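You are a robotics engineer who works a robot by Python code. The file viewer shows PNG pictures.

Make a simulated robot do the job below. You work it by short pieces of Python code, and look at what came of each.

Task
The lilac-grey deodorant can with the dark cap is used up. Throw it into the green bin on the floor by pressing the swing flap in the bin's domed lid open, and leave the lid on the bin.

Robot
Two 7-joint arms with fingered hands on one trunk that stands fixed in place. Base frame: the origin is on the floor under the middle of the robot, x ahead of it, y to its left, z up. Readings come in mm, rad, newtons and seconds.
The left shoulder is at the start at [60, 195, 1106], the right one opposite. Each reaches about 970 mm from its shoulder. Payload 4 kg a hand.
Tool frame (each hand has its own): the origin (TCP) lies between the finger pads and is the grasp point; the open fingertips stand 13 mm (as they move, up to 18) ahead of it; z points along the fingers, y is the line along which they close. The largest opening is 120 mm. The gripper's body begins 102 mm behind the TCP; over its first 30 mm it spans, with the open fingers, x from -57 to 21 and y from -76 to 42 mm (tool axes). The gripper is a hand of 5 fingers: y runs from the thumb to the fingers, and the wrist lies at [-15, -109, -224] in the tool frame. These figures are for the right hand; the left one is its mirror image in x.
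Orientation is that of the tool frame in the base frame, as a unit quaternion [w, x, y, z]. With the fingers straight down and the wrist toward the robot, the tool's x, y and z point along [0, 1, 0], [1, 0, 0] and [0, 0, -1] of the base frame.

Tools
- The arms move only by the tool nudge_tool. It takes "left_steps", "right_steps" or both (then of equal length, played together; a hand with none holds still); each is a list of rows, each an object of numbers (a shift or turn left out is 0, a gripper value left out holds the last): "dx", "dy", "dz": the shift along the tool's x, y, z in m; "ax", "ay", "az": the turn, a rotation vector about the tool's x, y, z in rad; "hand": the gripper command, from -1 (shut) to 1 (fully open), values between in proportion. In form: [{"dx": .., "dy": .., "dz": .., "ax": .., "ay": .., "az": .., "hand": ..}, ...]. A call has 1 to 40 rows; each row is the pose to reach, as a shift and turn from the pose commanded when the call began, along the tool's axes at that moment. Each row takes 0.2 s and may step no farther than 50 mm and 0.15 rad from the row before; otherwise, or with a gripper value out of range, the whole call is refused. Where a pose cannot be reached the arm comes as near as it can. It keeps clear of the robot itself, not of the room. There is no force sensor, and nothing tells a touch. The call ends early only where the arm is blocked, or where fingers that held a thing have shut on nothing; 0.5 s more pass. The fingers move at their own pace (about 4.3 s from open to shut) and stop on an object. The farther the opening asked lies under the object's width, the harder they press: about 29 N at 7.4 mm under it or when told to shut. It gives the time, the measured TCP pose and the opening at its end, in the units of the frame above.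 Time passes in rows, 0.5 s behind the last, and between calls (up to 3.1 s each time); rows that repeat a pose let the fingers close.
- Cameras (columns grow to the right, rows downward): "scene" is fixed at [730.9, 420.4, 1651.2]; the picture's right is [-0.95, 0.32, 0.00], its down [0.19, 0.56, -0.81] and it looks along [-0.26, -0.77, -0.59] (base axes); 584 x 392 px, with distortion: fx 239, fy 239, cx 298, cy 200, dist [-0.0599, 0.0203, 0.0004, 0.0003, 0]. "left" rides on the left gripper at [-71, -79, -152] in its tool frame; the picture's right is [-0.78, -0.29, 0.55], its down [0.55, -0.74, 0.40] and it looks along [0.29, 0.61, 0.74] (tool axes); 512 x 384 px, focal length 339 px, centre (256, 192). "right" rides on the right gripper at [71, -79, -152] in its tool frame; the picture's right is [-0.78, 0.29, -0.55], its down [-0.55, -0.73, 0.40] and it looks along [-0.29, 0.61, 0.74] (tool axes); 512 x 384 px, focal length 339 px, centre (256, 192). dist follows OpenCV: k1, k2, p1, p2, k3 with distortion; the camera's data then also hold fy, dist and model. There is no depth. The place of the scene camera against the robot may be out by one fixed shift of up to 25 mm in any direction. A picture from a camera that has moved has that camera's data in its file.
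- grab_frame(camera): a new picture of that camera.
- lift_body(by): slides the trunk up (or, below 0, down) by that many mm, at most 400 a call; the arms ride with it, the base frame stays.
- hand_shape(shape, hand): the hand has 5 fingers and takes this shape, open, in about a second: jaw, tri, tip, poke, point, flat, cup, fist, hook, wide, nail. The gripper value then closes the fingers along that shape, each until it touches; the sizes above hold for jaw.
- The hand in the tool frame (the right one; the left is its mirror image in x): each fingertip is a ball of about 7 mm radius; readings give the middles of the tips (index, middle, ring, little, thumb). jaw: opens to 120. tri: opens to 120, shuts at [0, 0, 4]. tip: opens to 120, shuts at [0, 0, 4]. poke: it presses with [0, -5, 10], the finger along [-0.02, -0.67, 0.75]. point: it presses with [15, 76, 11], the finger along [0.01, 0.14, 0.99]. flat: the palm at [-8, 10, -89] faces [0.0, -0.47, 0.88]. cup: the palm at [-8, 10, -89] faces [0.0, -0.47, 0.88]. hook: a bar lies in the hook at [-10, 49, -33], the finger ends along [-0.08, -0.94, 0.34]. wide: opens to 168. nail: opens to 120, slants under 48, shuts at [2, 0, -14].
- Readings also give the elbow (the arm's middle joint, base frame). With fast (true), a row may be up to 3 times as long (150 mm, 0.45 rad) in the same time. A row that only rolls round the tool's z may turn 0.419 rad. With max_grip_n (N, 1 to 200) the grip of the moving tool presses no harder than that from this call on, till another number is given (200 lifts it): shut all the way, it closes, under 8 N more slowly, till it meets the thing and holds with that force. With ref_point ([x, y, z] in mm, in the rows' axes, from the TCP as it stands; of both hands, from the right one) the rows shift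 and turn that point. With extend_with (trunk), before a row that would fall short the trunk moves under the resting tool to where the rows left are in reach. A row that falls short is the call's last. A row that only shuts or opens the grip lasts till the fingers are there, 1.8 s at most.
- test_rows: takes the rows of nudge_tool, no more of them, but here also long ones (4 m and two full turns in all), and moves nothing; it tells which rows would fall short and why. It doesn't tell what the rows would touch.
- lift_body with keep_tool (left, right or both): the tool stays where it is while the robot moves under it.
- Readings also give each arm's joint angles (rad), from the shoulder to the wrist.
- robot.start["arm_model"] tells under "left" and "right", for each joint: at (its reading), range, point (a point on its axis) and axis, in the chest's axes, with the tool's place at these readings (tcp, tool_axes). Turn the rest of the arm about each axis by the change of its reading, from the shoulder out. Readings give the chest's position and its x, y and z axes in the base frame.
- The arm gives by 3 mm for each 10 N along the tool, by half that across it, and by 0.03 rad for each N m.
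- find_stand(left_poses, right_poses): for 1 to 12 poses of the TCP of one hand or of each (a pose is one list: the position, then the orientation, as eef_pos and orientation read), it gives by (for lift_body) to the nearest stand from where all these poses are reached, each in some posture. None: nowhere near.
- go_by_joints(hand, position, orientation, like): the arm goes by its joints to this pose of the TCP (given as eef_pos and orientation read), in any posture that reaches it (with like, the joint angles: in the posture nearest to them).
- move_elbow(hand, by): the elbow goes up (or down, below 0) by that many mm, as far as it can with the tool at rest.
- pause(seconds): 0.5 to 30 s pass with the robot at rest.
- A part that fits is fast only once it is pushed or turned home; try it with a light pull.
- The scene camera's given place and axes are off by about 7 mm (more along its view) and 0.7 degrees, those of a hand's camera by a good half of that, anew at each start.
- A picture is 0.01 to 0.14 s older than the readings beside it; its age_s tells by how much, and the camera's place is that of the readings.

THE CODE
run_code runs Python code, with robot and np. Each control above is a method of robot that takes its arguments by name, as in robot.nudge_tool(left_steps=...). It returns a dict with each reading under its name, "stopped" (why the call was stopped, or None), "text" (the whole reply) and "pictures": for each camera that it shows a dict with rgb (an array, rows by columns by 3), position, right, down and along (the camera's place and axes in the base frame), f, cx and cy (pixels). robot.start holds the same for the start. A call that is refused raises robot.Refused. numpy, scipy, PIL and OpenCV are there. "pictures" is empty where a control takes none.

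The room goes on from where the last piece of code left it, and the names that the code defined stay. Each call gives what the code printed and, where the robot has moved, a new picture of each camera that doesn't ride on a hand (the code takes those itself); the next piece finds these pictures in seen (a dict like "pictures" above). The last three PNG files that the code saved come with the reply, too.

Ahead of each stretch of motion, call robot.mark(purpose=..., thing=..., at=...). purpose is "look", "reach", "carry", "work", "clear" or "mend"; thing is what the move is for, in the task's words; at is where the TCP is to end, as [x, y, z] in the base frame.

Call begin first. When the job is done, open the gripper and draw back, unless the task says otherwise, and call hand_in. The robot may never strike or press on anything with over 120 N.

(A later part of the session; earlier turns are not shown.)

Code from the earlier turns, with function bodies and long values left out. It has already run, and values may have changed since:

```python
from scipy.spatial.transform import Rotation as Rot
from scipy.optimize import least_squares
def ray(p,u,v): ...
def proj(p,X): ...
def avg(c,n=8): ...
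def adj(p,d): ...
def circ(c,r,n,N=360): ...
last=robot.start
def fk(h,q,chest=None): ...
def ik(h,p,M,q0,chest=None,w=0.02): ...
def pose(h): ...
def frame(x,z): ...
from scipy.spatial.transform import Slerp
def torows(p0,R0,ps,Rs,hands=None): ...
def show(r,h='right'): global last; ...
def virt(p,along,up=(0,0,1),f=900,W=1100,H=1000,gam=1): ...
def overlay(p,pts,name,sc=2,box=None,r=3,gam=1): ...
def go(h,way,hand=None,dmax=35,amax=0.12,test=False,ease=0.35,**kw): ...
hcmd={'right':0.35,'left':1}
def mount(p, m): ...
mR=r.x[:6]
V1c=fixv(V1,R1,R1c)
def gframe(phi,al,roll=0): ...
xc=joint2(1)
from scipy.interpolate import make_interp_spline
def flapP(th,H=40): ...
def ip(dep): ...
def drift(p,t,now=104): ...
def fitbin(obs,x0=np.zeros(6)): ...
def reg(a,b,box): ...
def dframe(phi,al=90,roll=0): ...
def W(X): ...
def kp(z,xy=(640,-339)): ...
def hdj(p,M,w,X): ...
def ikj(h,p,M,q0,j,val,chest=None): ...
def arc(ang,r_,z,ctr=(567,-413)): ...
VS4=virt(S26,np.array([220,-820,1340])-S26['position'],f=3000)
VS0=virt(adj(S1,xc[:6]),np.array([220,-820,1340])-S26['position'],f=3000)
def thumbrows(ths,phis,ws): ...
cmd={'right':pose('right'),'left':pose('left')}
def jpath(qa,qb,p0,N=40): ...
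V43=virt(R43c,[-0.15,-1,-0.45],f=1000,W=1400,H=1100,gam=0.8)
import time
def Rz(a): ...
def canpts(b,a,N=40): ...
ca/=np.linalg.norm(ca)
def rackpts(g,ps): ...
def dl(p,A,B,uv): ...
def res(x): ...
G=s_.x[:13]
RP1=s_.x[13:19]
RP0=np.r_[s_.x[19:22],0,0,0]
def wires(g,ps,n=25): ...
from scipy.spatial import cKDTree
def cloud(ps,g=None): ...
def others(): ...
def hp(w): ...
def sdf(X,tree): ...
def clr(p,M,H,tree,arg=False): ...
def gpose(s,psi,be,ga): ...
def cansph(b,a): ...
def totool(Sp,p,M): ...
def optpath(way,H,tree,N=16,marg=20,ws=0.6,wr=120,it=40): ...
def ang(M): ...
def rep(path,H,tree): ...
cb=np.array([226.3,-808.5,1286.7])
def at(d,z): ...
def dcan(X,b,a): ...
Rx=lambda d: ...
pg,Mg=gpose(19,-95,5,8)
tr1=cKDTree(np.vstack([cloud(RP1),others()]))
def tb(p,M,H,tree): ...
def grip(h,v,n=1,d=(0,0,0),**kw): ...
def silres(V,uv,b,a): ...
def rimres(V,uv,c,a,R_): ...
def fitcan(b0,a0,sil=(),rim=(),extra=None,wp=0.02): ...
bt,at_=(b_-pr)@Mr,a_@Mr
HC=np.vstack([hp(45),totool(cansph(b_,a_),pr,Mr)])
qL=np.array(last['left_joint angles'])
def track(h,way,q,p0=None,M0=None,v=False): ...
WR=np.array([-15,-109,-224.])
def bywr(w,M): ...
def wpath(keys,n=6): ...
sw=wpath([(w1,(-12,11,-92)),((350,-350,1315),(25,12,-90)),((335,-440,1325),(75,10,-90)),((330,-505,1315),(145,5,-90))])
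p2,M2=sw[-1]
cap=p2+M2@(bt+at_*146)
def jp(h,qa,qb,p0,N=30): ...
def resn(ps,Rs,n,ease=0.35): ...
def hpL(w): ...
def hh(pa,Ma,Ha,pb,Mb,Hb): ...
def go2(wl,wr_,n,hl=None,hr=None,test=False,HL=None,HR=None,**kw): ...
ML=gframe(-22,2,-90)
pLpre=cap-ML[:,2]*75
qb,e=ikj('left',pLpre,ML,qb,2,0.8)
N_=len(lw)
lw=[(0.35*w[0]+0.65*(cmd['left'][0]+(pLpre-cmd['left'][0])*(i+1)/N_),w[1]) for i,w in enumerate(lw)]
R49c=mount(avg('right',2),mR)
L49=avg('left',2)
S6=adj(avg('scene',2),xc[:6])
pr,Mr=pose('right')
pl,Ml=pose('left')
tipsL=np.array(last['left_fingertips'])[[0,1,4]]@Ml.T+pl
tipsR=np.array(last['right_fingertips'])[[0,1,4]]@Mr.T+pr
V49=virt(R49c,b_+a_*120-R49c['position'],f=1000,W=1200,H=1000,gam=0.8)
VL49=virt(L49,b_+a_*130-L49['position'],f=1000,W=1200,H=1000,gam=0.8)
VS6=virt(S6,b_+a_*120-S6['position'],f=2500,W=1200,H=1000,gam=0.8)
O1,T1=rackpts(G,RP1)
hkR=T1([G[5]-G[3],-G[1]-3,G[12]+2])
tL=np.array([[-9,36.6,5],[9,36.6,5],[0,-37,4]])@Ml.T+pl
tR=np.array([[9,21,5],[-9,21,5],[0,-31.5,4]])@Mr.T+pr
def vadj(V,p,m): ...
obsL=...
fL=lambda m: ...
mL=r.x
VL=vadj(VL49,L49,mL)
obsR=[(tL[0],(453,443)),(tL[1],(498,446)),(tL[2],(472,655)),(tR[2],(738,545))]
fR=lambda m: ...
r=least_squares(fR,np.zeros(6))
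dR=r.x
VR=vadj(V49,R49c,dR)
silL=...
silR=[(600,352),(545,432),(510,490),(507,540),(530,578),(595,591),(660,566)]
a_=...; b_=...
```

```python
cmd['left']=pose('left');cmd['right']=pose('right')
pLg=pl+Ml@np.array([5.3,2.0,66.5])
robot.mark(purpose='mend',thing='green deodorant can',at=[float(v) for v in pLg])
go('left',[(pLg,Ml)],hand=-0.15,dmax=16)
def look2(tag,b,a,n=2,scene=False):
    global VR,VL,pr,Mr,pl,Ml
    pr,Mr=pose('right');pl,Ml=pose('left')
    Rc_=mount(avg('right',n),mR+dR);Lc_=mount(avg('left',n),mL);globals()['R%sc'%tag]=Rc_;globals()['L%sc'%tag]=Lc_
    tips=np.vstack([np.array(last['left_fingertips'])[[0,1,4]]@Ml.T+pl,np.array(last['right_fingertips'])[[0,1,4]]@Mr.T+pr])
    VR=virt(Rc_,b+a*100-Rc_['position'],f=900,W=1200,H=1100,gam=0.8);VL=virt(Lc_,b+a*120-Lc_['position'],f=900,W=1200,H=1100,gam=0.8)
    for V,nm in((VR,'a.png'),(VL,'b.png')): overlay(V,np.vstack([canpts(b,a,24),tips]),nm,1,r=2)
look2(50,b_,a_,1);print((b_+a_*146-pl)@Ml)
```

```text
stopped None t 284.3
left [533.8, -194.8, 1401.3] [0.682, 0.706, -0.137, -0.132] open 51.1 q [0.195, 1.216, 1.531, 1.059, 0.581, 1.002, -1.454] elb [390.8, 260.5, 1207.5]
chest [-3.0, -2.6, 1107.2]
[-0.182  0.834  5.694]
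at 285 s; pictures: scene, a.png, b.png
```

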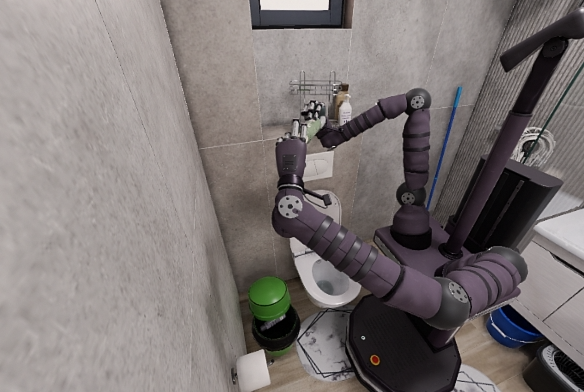

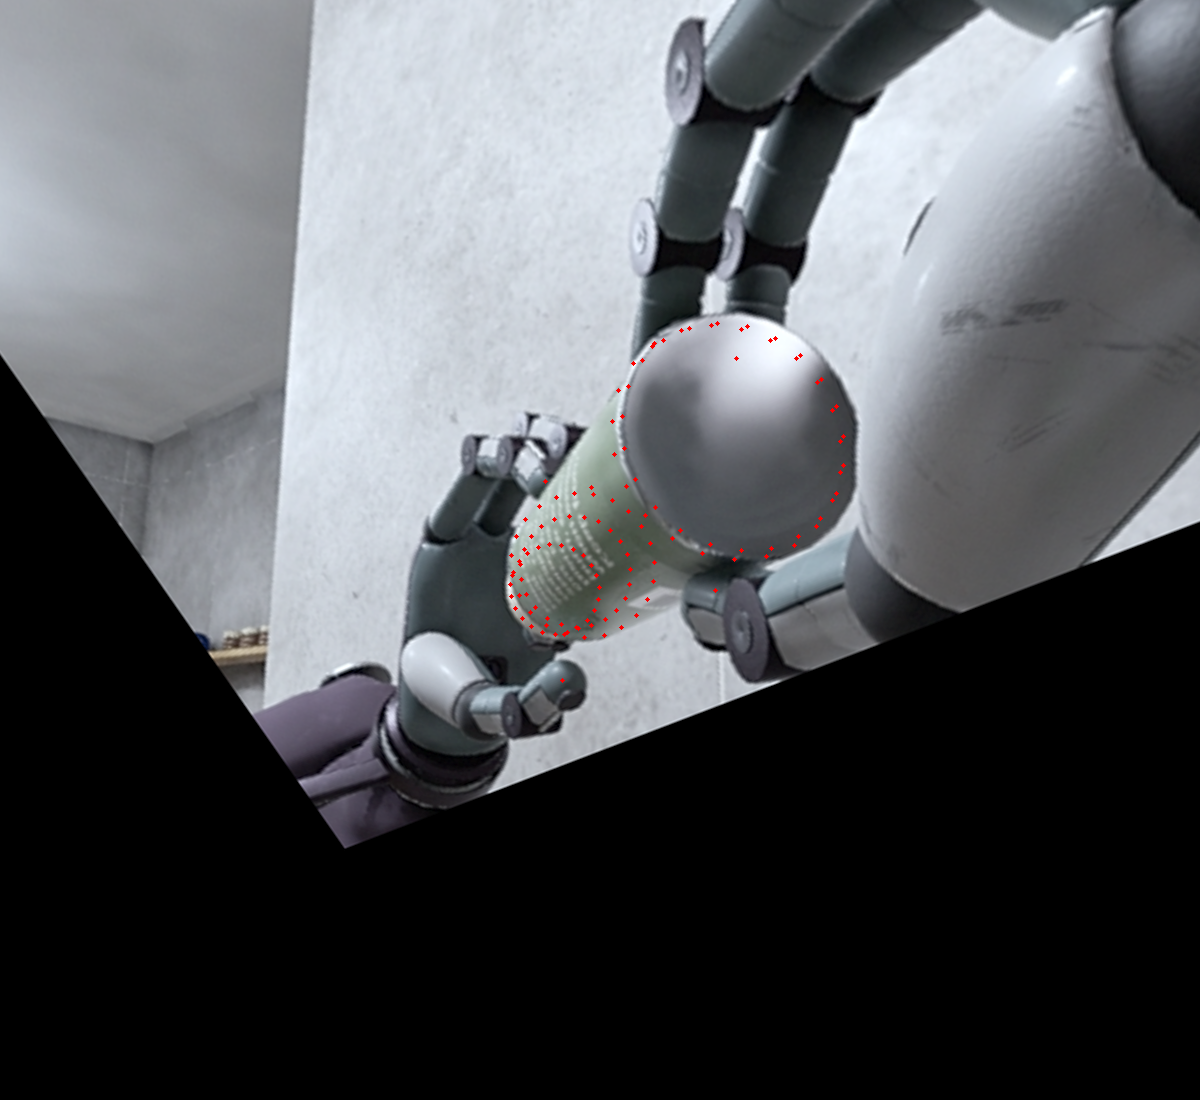

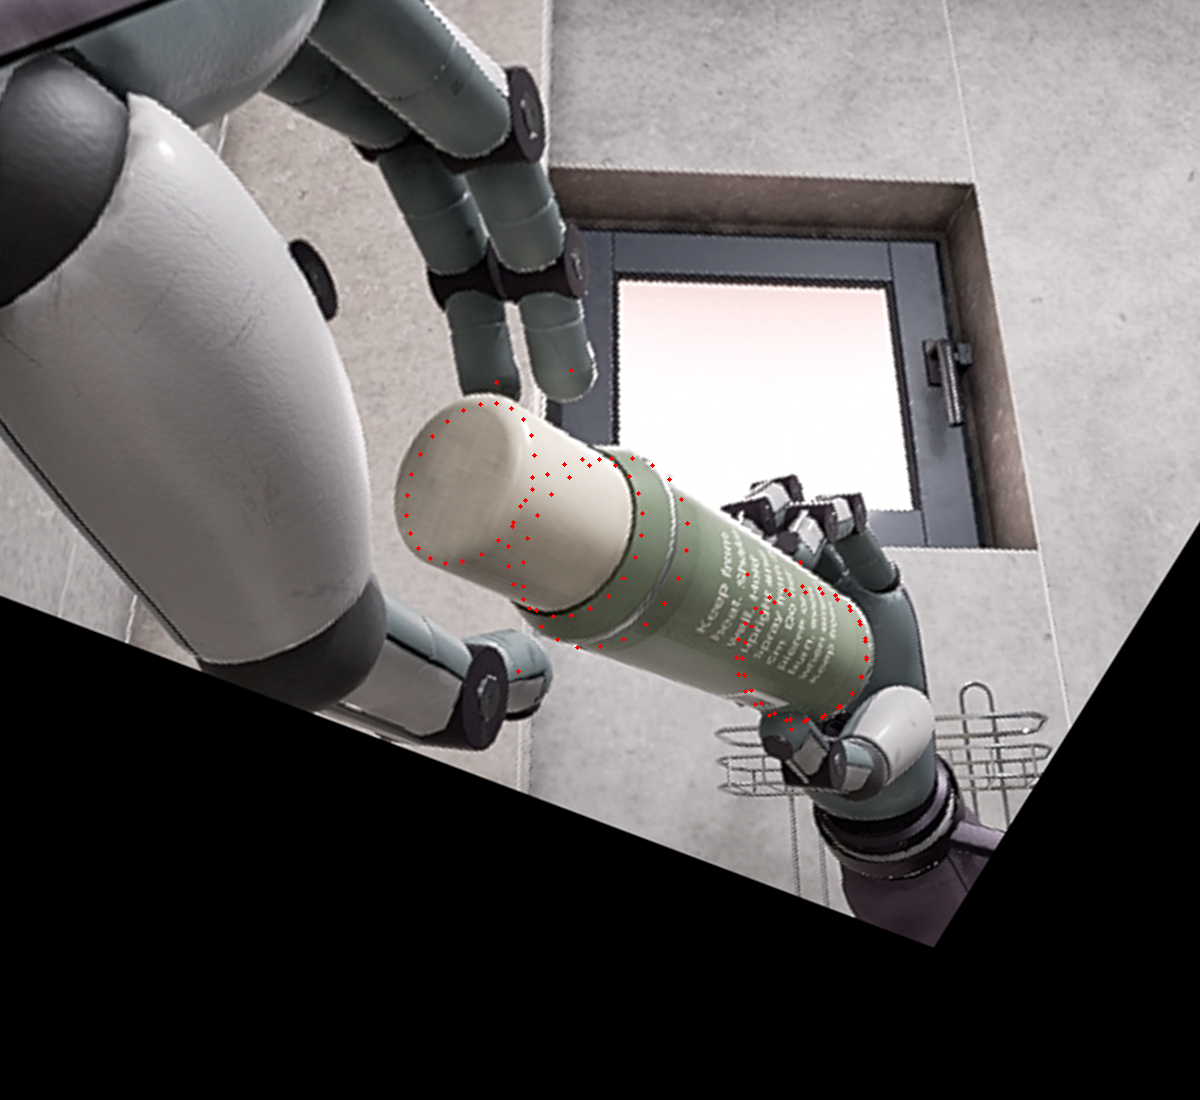

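```python
r=grip('left',-1,4,d=np.array([0,0,1.5]),max_grip_n=20)
t=np.array(r['left_fingertips']);gap=t[:2,1].mean()-t[4,1];print(gap)
assert 36<gap<50 and abs(t[0,1]-t[1,1])<6
grip('right',0.1,2)
look2(51,b_,a_,1)
```

```text
stopped None t 289.2
left [533.2, -195.1, 1403.0] [0.681, 0.706, -0.138, -0.133] open 27.3 q [0.192, 1.215, 1.531, 1.054, 0.579, 1.002, -1.452] elb [394.6, 262.3, 1209.7]
chest [-3.0, -2.6, 1107.2]
[[-9.0, 19.4, 5.8], [8.2, 18.0, 3.5], [24.6, -10.0, -68.6], [37.0, -10.8, -75.5], [0.4, -24.1, 2.9]]
42.8
stopped None t 290.5
right [452.1, -307.3, 1407.0] [0.204, 0.222, 0.702, 0.645] open 67.1 q [0.922, -0.155, 0.264, 2.138, -1.342, -1.808, 0.991] elb [54.6, -295.0, 1443.3]
chest [-3.0, -2.6, 1107.2]
[[8.6, 39.5, 4.0], [-9.1, 40.9, 5.1], [-24.4, -10.3, -66.1], [-37.2, -11.7, -74.0], [-0.4, -41.3, 4.5]]
at 291 s; pictures: scene, a.png, b.png
```

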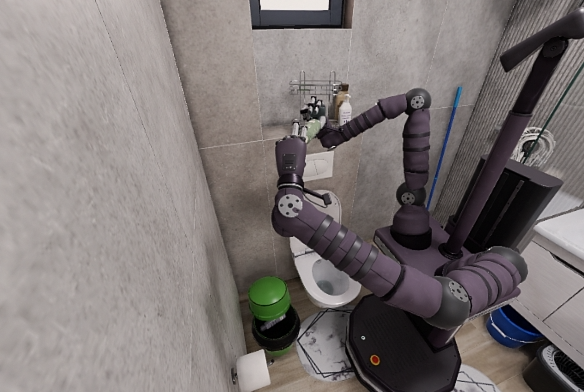

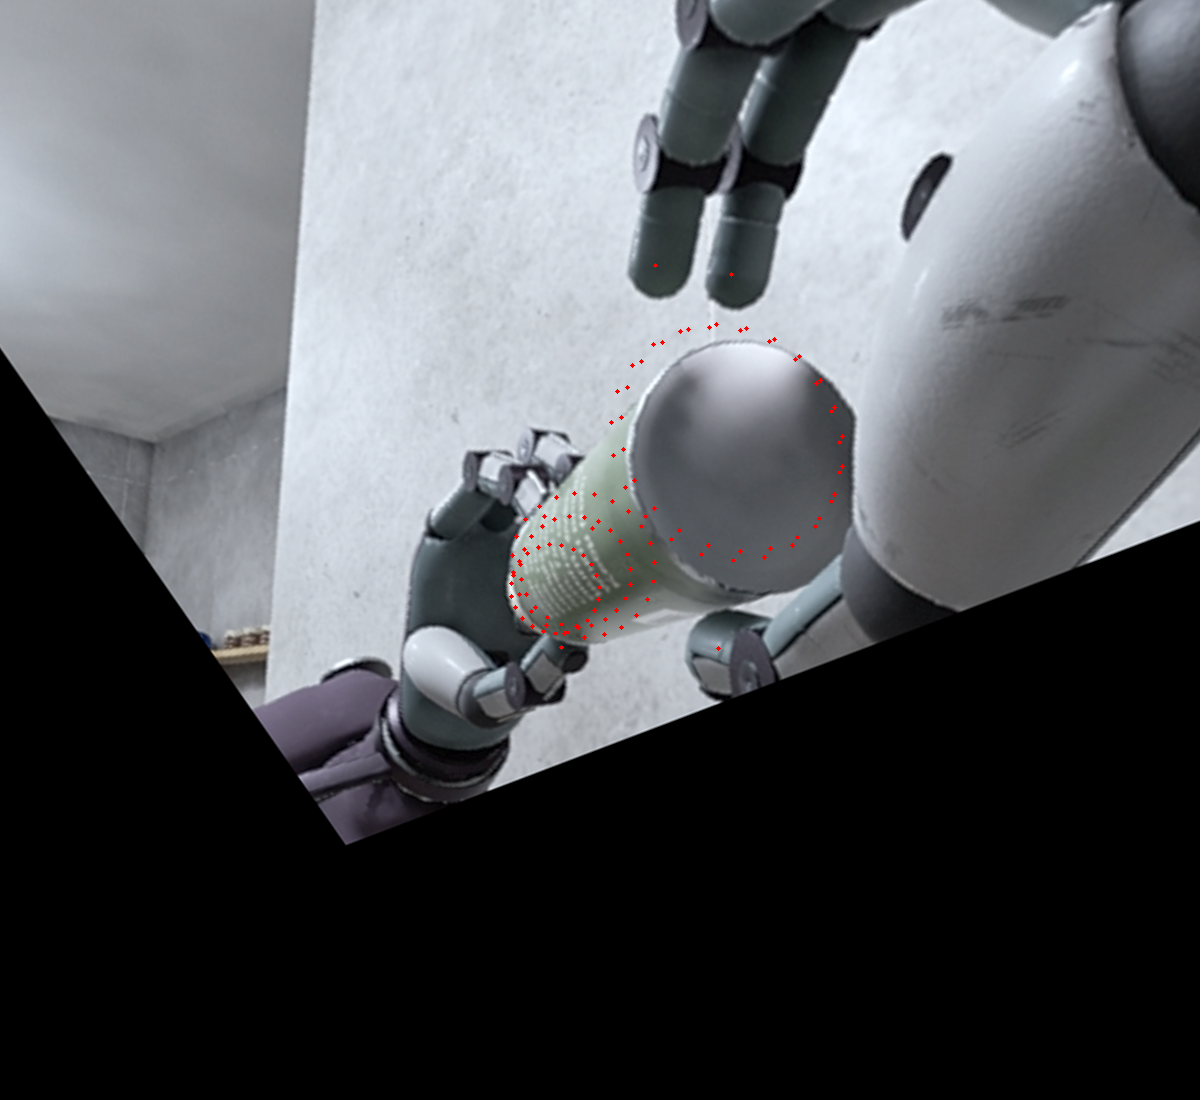

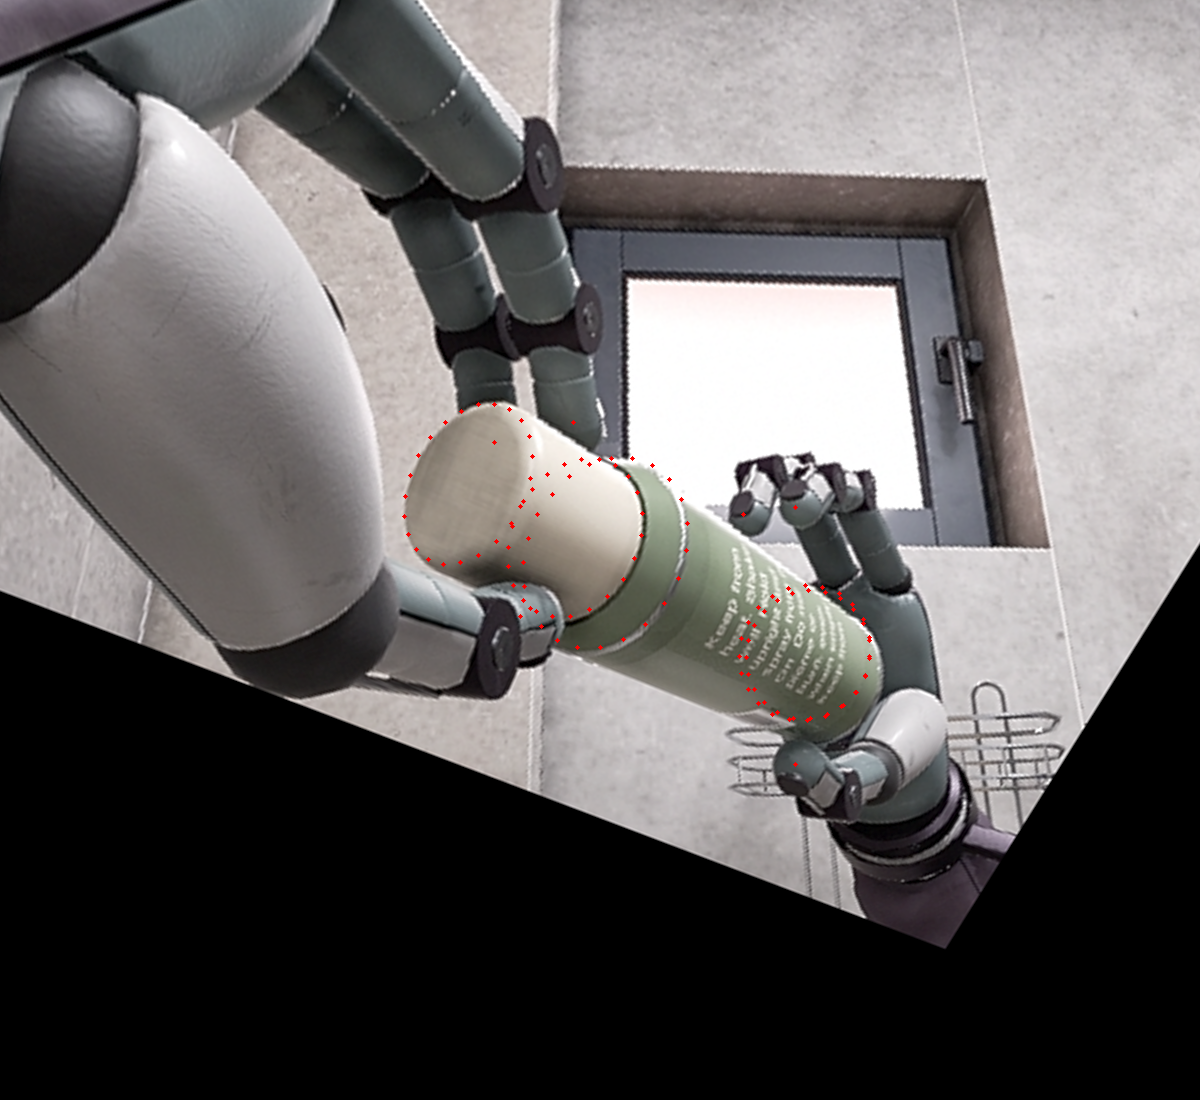

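```python
def cansph(b,a):
    P_=[np.r_[b+a*s,r] for s,r in[(23,23.3),(36,23.3),(50,23.3),(64,23.3),(78,23.3),(92,23.3),(106,23.3),(120,23.3),(138,18.5),(153,17.5)]]
    P_+=[np.r_[x,2] for x in circ(b+a*2,21.3,a,17)[:-1]]+[np.r_[x,6] for x in circ(b+a*12,17.3,a,13)[:-1]]+[np.r_[x,3] for x in circ(b+a*167.5,14.3,a,13)[:-1]]
    return np.array(P_)
def sdf2(X,tree):
    d=tree.query(X)[0]-2.5
    e=np.stack([np.abs(X[:,1]+770)-25,X[:,2]-1203],1);dl_=np.linalg.norm(np.maximum(e,0),axis=1)+np.minimum(e.max(1),0)
    return np.minimum(np.minimum(d,dl_),np.minimum(X[:,1]+948,X[:,2]-1208+17))
def optfree(way,H,tree,N=18,marg=26,ws=1.0,wr=100,it=30):
    P_=np.array([w[0] for w in way],float);s=np.arange(len(way));t=np.linspace(0,s[-1],N)
    P0=np.stack([np.interp(t,s,P_[:,i]) for i in range(3)],1);R0=Slerp(s,Rot.from_matrix([w[1] for w in way]))(t)
    K=6;Bs=make_interp_spline(np.linspace(0,1,K+1),np.eye(K+1),k=3)(np.linspace(0,1,N))[:,1:]
    def un(x):
        x=Bs@x.reshape(K,6);return P0+x[:,:3],Rot.from_rotvec(x[:,3:]/100)*R0
    def f(x):
        P,Rr=un(x);X=np.einsum('nij,kj->nki',Rr.as_matrix(),H[:,:3])+P[:,None]
        d=sdf2(X.reshape(-1,3),tree).reshape(N,-1)-H[:,3];c=(np.maximum(marg-d,0)**12).sum(1)**(1/12)
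        w=(Rr[1:]*Rr[:-1].inv()).as_rotvec()*wr
        return np.r_[c**2/6,ws*np.diff(P,2,axis=0).ravel(),ws*np.diff(w,axis=0).ravel(),0.5*w.ravel(),0.5*np.diff(P,axis=0).ravel(),5*(P[-1,1]-P0[-1,1])]
    r=least_squares(f,np.zeros(6*K),max_nfev=it,x_scale=10);P,Rr=un(r.x);return list(zip(P,Rr.as_matrix())),r.cost
def clr2(p,M,H,tree):
    d=sdf2(H[:,:3]@M.T+p,tree)-H[:,3];i=d.argmin();return round(d[i],1),H[i].round()
tr0=cKDTree(np.vstack([cloud(RP0),others()]));Z=np.array([0,0,1.]);cf=np.array([200,-845,1208.])
SOL={}
t0=time.time()
for sg,al in[(105,10)]:
  Mf=gframe(0,al);pf=cf+Z*sg-Mf[:,2]*4.5;Hn=np.vstack([hp(46)[::2],totool(cansph(cf,Z),pf,Mf)])
  for nm,rv in[('roll+',(0,-55,0)),('roll-',(0,55,0)),('top to robot',(-45,0,0)),('top to wall',(40,0,0))]:
    Q=Rot.from_rotvec(np.radians(rv)).as_matrix();pm=np.array([pf[0]+rv[1]*0.5,pf[1]-rv[0]*1.4,1335])
    SOL[nm],c=optfree([(pf,Mf),(pm,Q@Mf),(np.array([pm[0],-670,1335]),Q@Mf)],Hn,tr0,N=25,it=15)
    print(sg,al,nm,round(c),[int(clr2(p,M,Hn,tr0)[0]) for p,M in SOL[nm]],[(p.round(),ang(M)) for p,M in SOL[nm][::6]],time.time()-t0)
```

```text
105 10 roll+ 1591 [16, 18, 18, 18, 19, 20, 20, 20, 20, 21, 19, 18, 18, 15, 18, 19, 20, 23, 28, 36, 46, 58, 62, 61, 64] [(array([ 200., -841., 1314.]), array([-0., 10.,  0.])), (array([ 186., -845., 1317.]), array([ 6., 12., 27.])), (array([ 173., -841., 1333.]), array([ 9.,  0., 53.])), (array([ 173., -757., 1340.]), array([ 7.,  2., 62.])), (array([ 173., -670., 1335.]), array([ 8.,  6., 55.]))] 10.544058084487915
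105 10 roll- 3046 [16, 17, 18, 18, 18, 18, 20, 21, 22, 21, 21, 20, 15, 12, 11, 14, 17, 20, 24, 28, 31, 33, 34, 33, 28] [(array([ 200., -841., 1314.]), array([-0., 10.,  0.])), (array([ 214., -841., 1319.]), array([ -5.,   9., -29.])), (array([ 227., -838., 1325.]), array([ -7.,   4., -54.])), (array([ 227., -755., 1341.]), array([ -8.,   4., -60.])), (array([ 227., -670., 1335.]), array([ -8.,   6., -55.]))] 22.255083560943604
105 10 top to robot 1709 [16, 18, 18, 18, 18, 17, 16, 16, 15, 16, 18, 21, 19, 22, 22, 23, 23, 23, 23, 23, 24, 25, 25, 24, 22] [(array([ 200., -841., 1314.]), array([-0., 10.,  0.])), (array([ 201., -812., 1317.]), array([ -2., -11.,   2.])), (array([ 205., -772., 1358.]), array([ -3., -28.,  10.])), (array([ 209., -720., 1361.]), array([ -2., -30.,  12.])), (array([ 200., -670., 1347.]), array([ -4., -24.,   7.]))] 33.843177795410156
105 10 top to wall 46082 [16, 19, 17, 17, 18, 18, 16, 14, 16, 18, 14, 9, 6, 4, -9, 1, 7, 12, 17, 22, 31, 28, 27, 32, 47] [(array([ 200., -841., 1314.]), array([-0., 10.,  0.])), (array([ 201., -863., 1317.]), array([ 3., 26.,  1.])), (array([ 203., -879., 1329.]), array([ 1., 24., -2.])), (array([ 199., -777., 1334.]), array([ 1., 58.,  4.])), (array([ 200., -670., 1336.]), array([ 0., 50.,  0.]))] 43.22698426246643
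at 291 s; pictures: none, as the robot has not moved
```

```python
def onc(V,uv,b,a,e1,R_=23.3):
    o,d=ray(V,*uv);P_=np.eye(3)-np.outer(a,a);oo,dd=P_@(o-b),P_@d;A,B,C=dd@dd,oo@dd,oo@oo-R_**2;t=(-B-np.sqrt(max(B*B-A*C,0)))/A;X=o+t*d-b
    e1=P_@e1;e1/=np.linalg.norm(e1);return round(X@a),round(np.degrees(np.arctan2(X@np.cross(a,e1),X@e1)))
print('V43',[onc(V43,u,cb,ca,Mg[:,1]) for u in[(836,617),(795,572),(861,616),(842,578),(828,657)]])
print('V1c lilac',[onc(V1c,u,np.array([143.,-842,1208]),Z,np.array([0,1.,0])) for u in[(623,825),(716,825),(718,955),(672,908)]],'green',[onc(V1c,u,np.array([194.4,-841.6,1208]),Z,np.array([0,1.,0])) for u in[(590,825),(577,783),(583,865)]])
print('VS0',[onc(VS0,u,np.array([194.4,-841.6,1208]),Z,np.array([0,1.,0])) for u in[(555,588),(622,585),(552,700)]])
print('VL',[onc(VL,u,b_+[0,0,-6],(a_*146+[0,0,4])/146.05,Ml[:,1]) for u in[(706,648),(742,552),(775,715)]])
# rack push
Mp=gframe(-18,28,-90);Mp2=gframe(-5,28,-90);H10=hp(8)
c1=T1([-56,G[1],1232]);pstart=c1+Rz(-23.5)@[0,32,0];pstart[2]=1233;print(c1,pstart,clr(pstart,Mp,H10,tr1,True))
pr,Mr=pose('right');wN=pr+Mr@WR;wE=pstart+Mp@WR;print(wN,wE)
back=wpath([(wN,tuple(ang(Mr))),(wN+[-8,-12,-9],(136,5,-90)),((305,-475,1290),(70,14,-90)),((288,-425,1255),(5,25,-90)),(wE,(-18,28,-90))])
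q3=track('right',back,np.array(last['right_joint angles']),v=True)
HLc=np.vstack([hpL(34),totool(cansph(b_+[0,0,-6],(a_*146+[0,0,4])/146.05),pl,Ml)])
print([(p.round().tolist(),int(clr(p,M,hp(30),tr1)),int(hh(p,M,hp(68),pl,Ml,HLc))) for p,M in back])
track('right',[((192,-784,1233),Mp2)],q3,*back[-1])
```

```text
V43 [(27, 80), (16, 16), (84, 84), (91, 28), (39, 130)]
V1c lilac [(87, -55), (87, 49), (35, 52), (58, -1)] green [(87, 55), (105, 37), (72, 45)]
VS0 [(87, -56), (87, 30), (32, -61)]
VL [(99, -139), (93, -74), (43, -164)]
[ 222.119 -712.326 1232.218] [ 234.879 -682.98  1233.   ] (np.float64(11.4), array([-9., 21., -0.,  8.]))
[ 330.74  -506.071 1317.311] [ 297.544 -441.577 1241.92 ]
right 24 end [ 1.22 -0.21  0.58  2.1   1.11 -1.45 -0.98] maxstep 0.15 err 0.0 min|j6| 0.94 j5 there 0.08 wr [ 297. -442. 1242.] elb [  67. -271. 1452.]
[[ 0.92 -0.16  0.26  2.14 -1.34 -1.81  0.99]
 [ 0.95 -0.15  0.25  2.14 -1.25 -1.68  0.89]
 [ 0.95 -0.17  0.28  2.17 -1.11 -1.49  0.75]
 [ 0.95 -0.19  0.31  2.19 -0.95 -1.32  0.6 ]
 [ 0.96 -0.2   0.35  2.2  -0.74 -1.17  0.42]
 [ 0.97 -0.22  0.39  2.19 -0.49 -1.04  0.21]
 [ 1.   -0.23  0.45  2.18 -0.21 -0.96 -0.02]
 [ 1.05 -0.24  0.5   2.17  0.08 -0.94 -0.27]
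 [ 1.09 -0.25  0.54  2.16  0.36 -0.96 -0.49]
 [ 1.13 -0.27  0.57  2.15  0.61 -1.04 -0.68]
 [ 1.16 -0.28  0.58  2.16  0.83 -1.15 -0.82]
 [ 1.19 -0.25  0.58  2.14  0.98 -1.29 -0.92]
 [ 1.22 -0.21  0.58  2.1   1.11 -1.45 -0.98]]
[([456.0, -312.0, 1405.0], 186, 2), ([459.0, -318.0, 1403.0], 183, 5), ([463.0, -323.0, 1402.0], 181, 9), ([467.0, -329.0, 1400.0], 178, 13), ([470.0, -334.0, 1399.0], 175, 17), ([474.0, -340.0, 1397.0], 173, 20), ([504.0, -364.0, 1388.0], 177, 46), ([527.0, -394.0, 1379.0], 182, 74), ([543.0, -428.0, 1370.0], 186, 96), ([551.0, -466.0, 1360.0], 191, 102), ([550.0, -505.0, 1351.0], 196, 105), ([539.0, -544.0, 1342.0], 201, 112), ([520.0, -579.0, 1328.0], 188, 124), ([493.0, -611.0, 1314.0], 154, 139), ([459.0, -637.0, 1300.0], 126, 155), ([419.0, -657.0, 1287.0], 103, 172), ([373.0, -669.0, 1273.0], 84, 173), ([325.0, -672.0, 1259.0], 57, 173), ([310.0, -677.0, 1255.0], 46, 175), ([295.0, -680.0, 1250.0], 36, 176), ([279.0, -682.0, 1246.0], 27, 178), ([264.0, -684.0, 1242.0], 19, 180), ([250.0, -684.0, 1237.0], 12, 181), ([235.0, -683.0, 1233.0], 7, 183)]
right 4 end [ 1.34 -0.21  0.34  2.06  0.74 -1.02 -0.71] maxstep 0.12 err 0.0 min|j6| 1.02 j5 there 0.74 wr [ 199. -535. 1242.] elb [  65. -277. 1450.]
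at 291 s; pictures: none, as the robot has not moved
```

```python
aL=((a_*146+[0,0,4])/146.05)@Ml;bL=(b_+[0,0,-6]-pl)@Ml
e1=np.array([0,1.,0]);e1-=aL*(e1@aL);e1/=np.linalg.norm(e1);nL=Rot.from_rotvec(aL*np.radians(25)).apply(e1)
def rgrasp(b,a,n,sg=100,al=10):
    M=frame(a,-n*np.cos(np.radians(al))-a*np.sin(np.radians(al)));return b+a*sg-M[:,2]*4.5,M
qLn=np.array(last['left_joint angles']);qins,_=ik('right',np.array([225,-660,1340.]),gframe(0,-5,-45),q3,w=0.005);print(qins)
def f(x):
    ql,qr=x[:7],x[7:];p,M,_=fk('left',ql);pg_,Mg_=rgrasp(p+M@bL,M@aL,M@nL);p2_,M2_,_=fk('right',qr)
    return np.r_[(pg_-p2_)/3,Rot.from_matrix(Mg_.T@M2_).as_rotvec()*60,0.6*(ql-qLn),qr-q3,qr-qins,10*np.maximum([qr[3]-2.2,0.9-ql[3],0.9-qr[3],0.7-ql[5],qr[5]+0.7,-1.75-qr[5],ql[5]-1.75],0),4*np.cross(M@aL,Z)@M[:,1]]
r=least_squares(f,np.r_[[-0.2,0.6,1,1,0,1.5,-0.6],[0.9,-0.15,0.3,1.9,-1.3,-1.5,2.4]]);print(r.x.round(2),r.cost)
pL2,ML2,pts=fk('left',r.x[:7]);bH,aH,nH=pL2+ML2@bL,ML2@aL,ML2@nL;pR2,MR2=rgrasp(bH,aH,nH);print(pL2,ang(ML2),pts[5],aH,nH,pR2,ang(MR2),pR2+MR2@WR)
qR2=r.x[7:]
print(hh(pL2,ML2,hpL(34),pR2,MR2,hp(70)))
track('left',[(pL2,ML2)],qLn,v=True)
```

```text
[ 1.201 -0.197  0.572  2.137  0.915 -1.843 -0.086]
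[ 0.33  1.42  1.2   0.97 -0.04  1.75 -1.86  0.72  0.59  1.08  2.22  1.34 -0.8  -0.65] 2.5378106964635028
[546.247 -45.767 972.832] [-34.  40. -71.] [ 718.071  121.027 1041.486] [0.592 0.444 0.672] [-0.318 -0.638  0.701] [517.518 -71.298 939.993] [159.  54.  24.] [ 380.093 -134.345 1138.541]
35.48799477476242
left 14 end [ 0.34  1.43  1.2   0.97 -0.04  1.75 -1.86] maxstep 0.07 err 0.0 min|j6| 1.0 j5 there 0.58 wr [ 718.  121. 1041.] elb [ 404.  286. 1112.]
[[ 0.19  1.21  1.53  1.05  0.58  1.   -1.45]
 [ 0.23  1.24  1.49  1.07  0.51  1.13 -1.47]
 [ 0.27  1.27  1.45  1.07  0.44  1.27 -1.5 ]
 [ 0.3   1.29  1.4   1.05  0.36  1.4  -1.55]
 [ 0.31  1.33  1.35  1.03  0.27  1.51 -1.6 ]
 [ 0.33  1.36  1.31  1.01  0.17  1.61 -1.68]
 [ 0.33  1.39  1.26  0.99  0.07  1.7  -1.76]
 [ 0.34  1.43  1.2   0.97 -0.04  1.75 -1.86]]
at 291 s; pictures: none, as the robot has not moved
```

```python
Mins=gframe(0,-5,-45)
def f2(x):
    p,M,_=fk('left',x[:7]);p2_,M2_,_=fk('right',x[7:]);r=f(x);r[6:27]*=0.5
    return np.r_[r,(p-pl)/200,(p2_-[225,-660,1340])/300,Rot.from_matrix(Mins.T@M2_).magnitude(),0.7*Rot.from_matrix(Mp.T@M2_).magnitude()]
RS=[]
for x0 in[r.x,np.r_[[0,0.9,1.2,0.9,0.2,1.6,-1.2],[0.9,-0.15,0.3,1.9,-1.3,-1.5,2.4]],np.r_[[-0.3,0.6,1,1,0,1.6,-0.6],[0.9,0.2,1.3,1.6,1.3,-0.9,-0.4]]]:
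    rr=least_squares(f2,x0);RS.append(rr);print(rr.x.round(2),rr.cost)
    pL2,ML2,pts=fk('left',rr.x[:7]);bH,aH,nH=pL2+ML2@bL,ML2@aL,ML2@nL;pR2,MR2=rgrasp(bH,aH,nH);print(' L',pL2.round(),ang(ML2),pts[5].round(),'a',aH,'R',pR2.round(),ang(MR2),fk('right',rr.x[7:])[2][[3,5]].round(),rr.fun[-2:])
```

```text
[-0.25  1.7   2.15  0.89 -0.07  1.75 -1.05  0.23 -0.52  0.45  1.81  2.57 -1.75 -1.59] 5.733254729595004
 L [ 346. -213. 1313.] [-74.  14. -74.] [ 590. -189. 1271.] a [0.957 0.016 0.29 ] R [ 297. -217. 1300.] [155.  75.  61.] [[ -77. -258. 1426.]
 [ 249. -164. 1538.]] [1.982 0.966]
[-0.3   1.36  1.71  0.9  -0.31  1.3  -1.39  2.27 -1.04  0.42  2.21 -1.88 -1.75  2.26] 9.831610363706687
 L [ 391. -361. 1298.] [-28.  37. -59.] [ 560. -189. 1362.] a [0.531 0.518 0.67 ] R [ 365. -390. 1265.] [144.  58.   8.] [[ 258.  -69. 1372.]
 [ 206. -424. 1454.]] [2.272 1.293]
[-0.25  1.7   2.15  0.89 -0.07  1.75 -1.05  0.23 -0.52  0.45  1.81  2.57 -1.75 -1.59] 5.733254716640601
 L [ 346. -213. 1313.] [-74.  14. -74.] [ 590. -188. 1271.] a [0.957 0.016 0.29 ] R [ 297. -217. 1300.] [155.  75.  61.] [[ -77. -258. 1426.]
 [ 249. -164. 1538.]] [1.982 0.966]
at 291 s; pictures: none, as the robot has not moved
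```

```python
x=r.x;CAND={}
pback=np.array([205,-700,1240.]);q4,_=ik('right',pback,Mp2,q3)
for zt in(1050,1130,1200):
    x=least_squares(lambda x:np.r_[f(x),(fk('left',x[:7])[0][2]-zt)/10,2*Rot.from_matrix(Mins.T@fk('right',x[7:])[1]).magnitude()],x).x;CAND[zt]=x
    pL2,ML2,pts=fk('left',x[:7]);bH,aH,nH=pL2+ML2@bL,ML2@aL,ML2@nL;pR2,MR2=rgrasp(bH,aH,nH)
    print(zt,x.round(2));print(' L',pL2.round(),ang(ML2),pts[5].round(),'a',aH,'R',pR2.round(),ang(MR2),fk('right',x[7:])[2][[3,5]].round().tolist(),Rot.from_matrix(Mins.T@MR2).magnitude())
    qp,e=ik('right',pR2-MR2[:,2]*70,MR2,x[7:]);w=jp('right',q4,qp,pback);print(np.array([a[0] for a in w[::5]]).round().tolist())
    q5=track('right',w+[(pR2,MR2)],q4,pback,Mp2);track('left',[(pL2,ML2)],qLn)
```

```text
1050 [ 0.42  1.84  1.6   1.27  0.05  1.79 -1.7   0.61  0.27  1.3   2.23  2.06 -1.53 -0.83]
 L [ 406. -103. 1051.] [-53.   6. -65.] [627.  -9. 984.] a [0.9   0.389 0.197] R [ 361. -125. 1043.] [169.  88.  55.] [[166.0, -337.0, 1412.0], [302.0, -40.0, 1270.0]] 1.9855152251709067
[[227.0, -692.0, 1229.0], [325.0, -628.0, 1176.0], [398.0, -535.0, 1130.0], [437.0, -419.0, 1097.0], [438.0, -296.0, 1085.0], [400.0, -183.0, 1096.0]]
right 23 end [ 0.44  0.14  1.06  2.24  2.14 -1.42 -0.9 ] maxstep 0.16 err 0.0 min|j6| 1.1 j5 there 0.89 wr [ 302.  -41. 1270.] elb [ 135. -311. 1432.]
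left 12 end [ 0.37  1.67  1.37  1.23  0.25  1.83 -1.88] maxstep 0.07 err 0.0 min|j6| 1.0 j5 there 0.58 wr [627.  -9. 984.] elb [ 401.  266. 1033.]
1130 [ 0.43  1.69  1.72  1.51  0.08  1.8  -1.6   0.43  0.05  1.4   2.22  2.28 -1.64 -0.55]
 L [ 349.  -57. 1131.] [-60.  18. -57.] [ 591.   -1. 1119.] a [0.878 0.247 0.409] R [ 304.  -72. 1112.] [ 95.  76. -10.] [[99.0, -291.0, 1444.0], [207.0, 25.0, 1320.0]] 1.8045218807554908
[[224.0, -689.0, 1237.0], [308.0, -615.0, 1221.0], [372.0, -515.0, 1205.0], [404.0, -393.0, 1192.0], [396.0, -261.0, 1184.0], [341.0, -137.0, 1180.0]]
right 24 end [ 0.55 -0.38  1.32  2.26  2.51 -1.37 -0.88] maxstep 0.14 err 0.0 min|j6| 1.1 j5 there 0.89 wr [ 207.   24. 1321.] elb [ -23. -217. 1449.]
left 11 end [ 0.4   1.47  1.48  1.47  0.26  1.83 -1.82] maxstep 0.09 err 0.0 min|j6| 1.0 j5 there 0.58 wr [ 591.   -1. 1119.] elb [ 399.  303. 1101.]
1200 [-0.17  0.68  1.19  1.56 -0.32  1.78 -3.56  1.47 -1.51  1.92  2.21  2.44 -1.75  0.31]
 L [ 322. -159. 1201.] [-42.  44.  61.] [ 413. -119. 1430.] a [0.247 0.587 0.771] R [ 306. -187. 1162.] [ 20. -20. -26.] [[61.0, 136.0, 1236.0], [328.0, 21.0, 1028.0]] 0.5900343174466132
[[218.0, -684.0, 1260.0], [276.0, -585.0, 1340.0], [318.0, -464.0, 1375.0], [342.0, -341.0, 1357.0], [343.0, -233.0, 1293.0], [315.0, -156.0, 1199.0]]
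right 24 end [ 1.58 -1.33  2.03  2.2   2.37 -1.87  0.48] maxstep 0.15 err 0.0 min|j6| 1.1 j5 there 0.89 wr [ 328.   21. 1028.] elb [  99.  108. 1287.]
left 24 end [-0.01  1.21  1.85  1.69 -0.68  2.01 -3.  ] maxstep 0.65 err 0.574 min|j6| 1.0 j5 there 0.58 wr [ 400. -112. 1425.] elb [ 387.  206. 1244.]
at 291 s; pictures: none, as the robot has not moved
```

```python
for rl in(-112,-68):
    M=gframe(-22,14,rl);print(rl,M@nL,M@aL)
ML2=max([gframe(-22,14,rl) for rl in(-112,-68)],key=lambda M:(M@nL)[2]);pL2=np.array([515,-225,1270.])
bH,aH,nH=pL2+ML2@bL,ML2@aL,ML2@nL;pR2,MR2=rgrasp(bH,aH,Rot.from_rotvec(-aH*np.radians(8)).apply(nH));print(pR2,ang(MR2),pR2+MR2@WR,hh(pL2,ML2,hpL(34),pR2,MR2,hp(70)))
qp,e=ik('right',pR2-MR2[:,2]*70,MR2,np.array([0.9,-0.3,0.6,1.6,0.2,1.2,-0.3]));print(qp,e)
w=jp('right',q4,qp,pback);print(np.array([a[0] for a in w[::4]]).round().tolist());track('right',w+[(pR2,MR2)],q4,pback,Mp2,v=True);track('left',[(pL2,ML2)],qLn)
pstart=c1+Rz(-23.5)@[0,38,0];pstart[2]=1234;wE=pstart+Mp@WR
back=wpath([(wN,tuple(ang(Mr))),(wN+[-8,-12,-9],(136,5,-90)),((305,-465,1290),(70,14,-90)),((300,-385,1255),(0,26,-90)),(wE,(-18,28,-90))])
track('right',back,np.array(last['right_joint angles']));print([int(clr(p,M,hp(20),tr1)) for p,M in back])
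```

```text
-112 [ 0.574 -0.508  0.643] [0.574 0.809 0.127]
-68 [-0.084 -0.323  0.943] [0.568 0.762 0.311]
[ 487.728 -265.255 1256.282] [138.  82.  -5.] [ 370.395 -235.188 1474.481] 37.210334946677264
[ 1.421 -0.728  1.074  1.619  0.231  1.081  0.361] 0.00021735160675511903
[[232.0, -700.0, 1249.0], [336.0, -676.0, 1285.0], [423.0, -623.0, 1315.0], [485.0, -550.0, 1334.0], [519.0, -471.0, 1340.0], [526.0, -395.0, 1336.0], [512.0, -328.0, 1330.0], [481.0, -273.0, 1326.0]]
right 21 end [ 1.65 -1.    1.02  1.75  0.68  1.06  0.05] maxstep 0.17 err 0.0 min|j6| 0.06 j5 there 0.98 wr [ 371. -235. 1474.] elb [ 115.    1. 1397.]
[[ 1.23 -0.38  0.39  2.25  0.89 -1.1  -0.78]
 [ 1.17 -0.4   0.38  2.2   0.83 -0.94 -0.72]
 [ 1.1  -0.42  0.39  2.14  0.79 -0.77 -0.67]
 [ 1.04 -0.43  0.4   2.08  0.78 -0.59 -0.65]
 [ 1.03 -0.45  0.43  2.01  0.83 -0.39 -0.68]
 [ 1.2  -0.5   0.58  1.92  0.97 -0.11 -0.72]
 [ 1.46 -0.62  0.76  1.84  0.95  0.21 -0.53]
 [ 1.56 -0.72  0.85  1.76  0.86  0.5  -0.33]
 [ 1.62 -0.81  0.91  1.68  0.76  0.79 -0.15]
 [ 1.65 -0.89  0.95  1.59  0.65  1.08  0.02]
 [ 1.65 -0.97  0.99  1.66  0.64  1.13  0.07]]
left 4 end [ 0.12  1.31  1.45  1.02  0.34  1.27 -1.75] maxstep 0.08 err 0.0 min|j6| 1.0 j5 there 0.58 wr [ 656.  -23. 1232.] elb [ 405.  230. 1184.]
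right 24 end [ 1.25 -0.22  0.62  2.1   1.13 -1.46 -0.98] maxstep 0.16 err 0.0 min|j6| 0.94 j5 there 0.14 wr [ 300. -437. 1243.] elb [  68. -267. 1452.]
[186, 183, 181, 178, 175, 173, 179, 185, 191, 197, 203, 210, 199, 168, 141, 122, 105, 86, 73, 60, 47, 36, 25, 15]
at 291 s; pictures: none, as the robot has not moved
```

```python
pL2=np.array([520,-262,1265.]);n=31
cmd['right']=(pr,Mr)
psr,Rsr=resn([pr]+[w[0] for w in back],[Mr]+[w[1] for w in back],n);hr=list(np.interp(np.arange(n),[0,6,n-4],[0.1,0.1,-0.78]))
p0,R0=cmd['left'];psl,Rsl=resn([p0,pL2],[R0,ML2],16,ease=0.8);psl=[p0]*8+psl+[pL2]*(n-24);Rsl=[R0]*8+Rsl+[ML2]*(n-24)
c=[int(hh(psl[i],Rsl[i],HLc,psr[i],Rsr[i],hp(68))) for i in range(n)];print(c);assert min(c[3:])>15
robot.mark(purpose='mend',thing='wire rack',at=[float(v) for v in pstart])
r=robot.nudge_tool(left_steps=torows(p0,R0,psl,Rsl),right_steps=torows(pr,Mr,psr,Rsr,hr));show(r,'both');print(r['left_fingertips'],r['right_fingertips'])
if r['stopped']: print(r['text'])
hcmd['right']=-0.78;cmd['left']=pose('left');cmd['right']=pose('right')
def lookrack(tag,RP,n=2):
    Rc_=mount(avg('right',n),mR);Sc_=adj(avg('scene',n),xc[:6]);globals()['R%sc'%tag]=Rc_;globals()['S%s'%tag]=Sc_
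    V=virt(Rc_,np.array([235,-830,1310])-Rc_['position'],f=650,W=1400,H=1100,gam=0.8);W_=virt(Sc_,VS4['along'],f=VS4['f'],W=1100,H=1000)
    overlay(V,wires(G,RP),'a.png',1,r=2);overlay(W_,wires(G,RP),'b.png',1,r=2);return V,W_
V52,VS52=lookrack(52,RP1)
L52c=mount(avg('left',1),mL);pl,Ml=pose('left');overlay(L52c,canpts(pl+Ml@bL,Ml@aL,24),'c.png',2,r=2)
```

```text
[9, 15, 23, 33, 47, 61, 69, 80, 89, 92, 83, 75, 68, 62, 57, 51, 47, 45, 44, 47, 49, 54, 58, 62, 66, 70, 73, 76, 79, 83, 87]
stopped None t 297.8
left [520.4, -260.4, 1263.2] [0.615, 0.732, -0.293, 0.003] open 24.6 q [0.033, 1.356, 1.436, 0.902, 0.314, 1.288, -1.758] elb [407.8, 191.9, 1180.9]
right [237.0, -677.5, 1234.8] [0.51, 0.846, -0.134, -0.083] open 11.3 q [1.241, -0.209, 0.63, 2.105, 1.129, -1.485, -0.988] elb [65.9, -270.3, 1455.0]
chest [-3.1, -2.9, 1107.6]
[[-9.0, 18.0, 4.9], [9.3, 17.6, 5.7], [24.6, -6.1, -78.4], [38.1, -7.2, -83.9], [-1.8, -23.6, 3.6]] [[8.2, 13.6, 4.0], [-8.9, 13.6, 5.4], [-24.3, -10.1, -65.6], [-37.6, -11.3, -73.0], [0.1, -15.0, 4.2]]
at 300 s; pictures: scene, a.png, b.png, c.png
```

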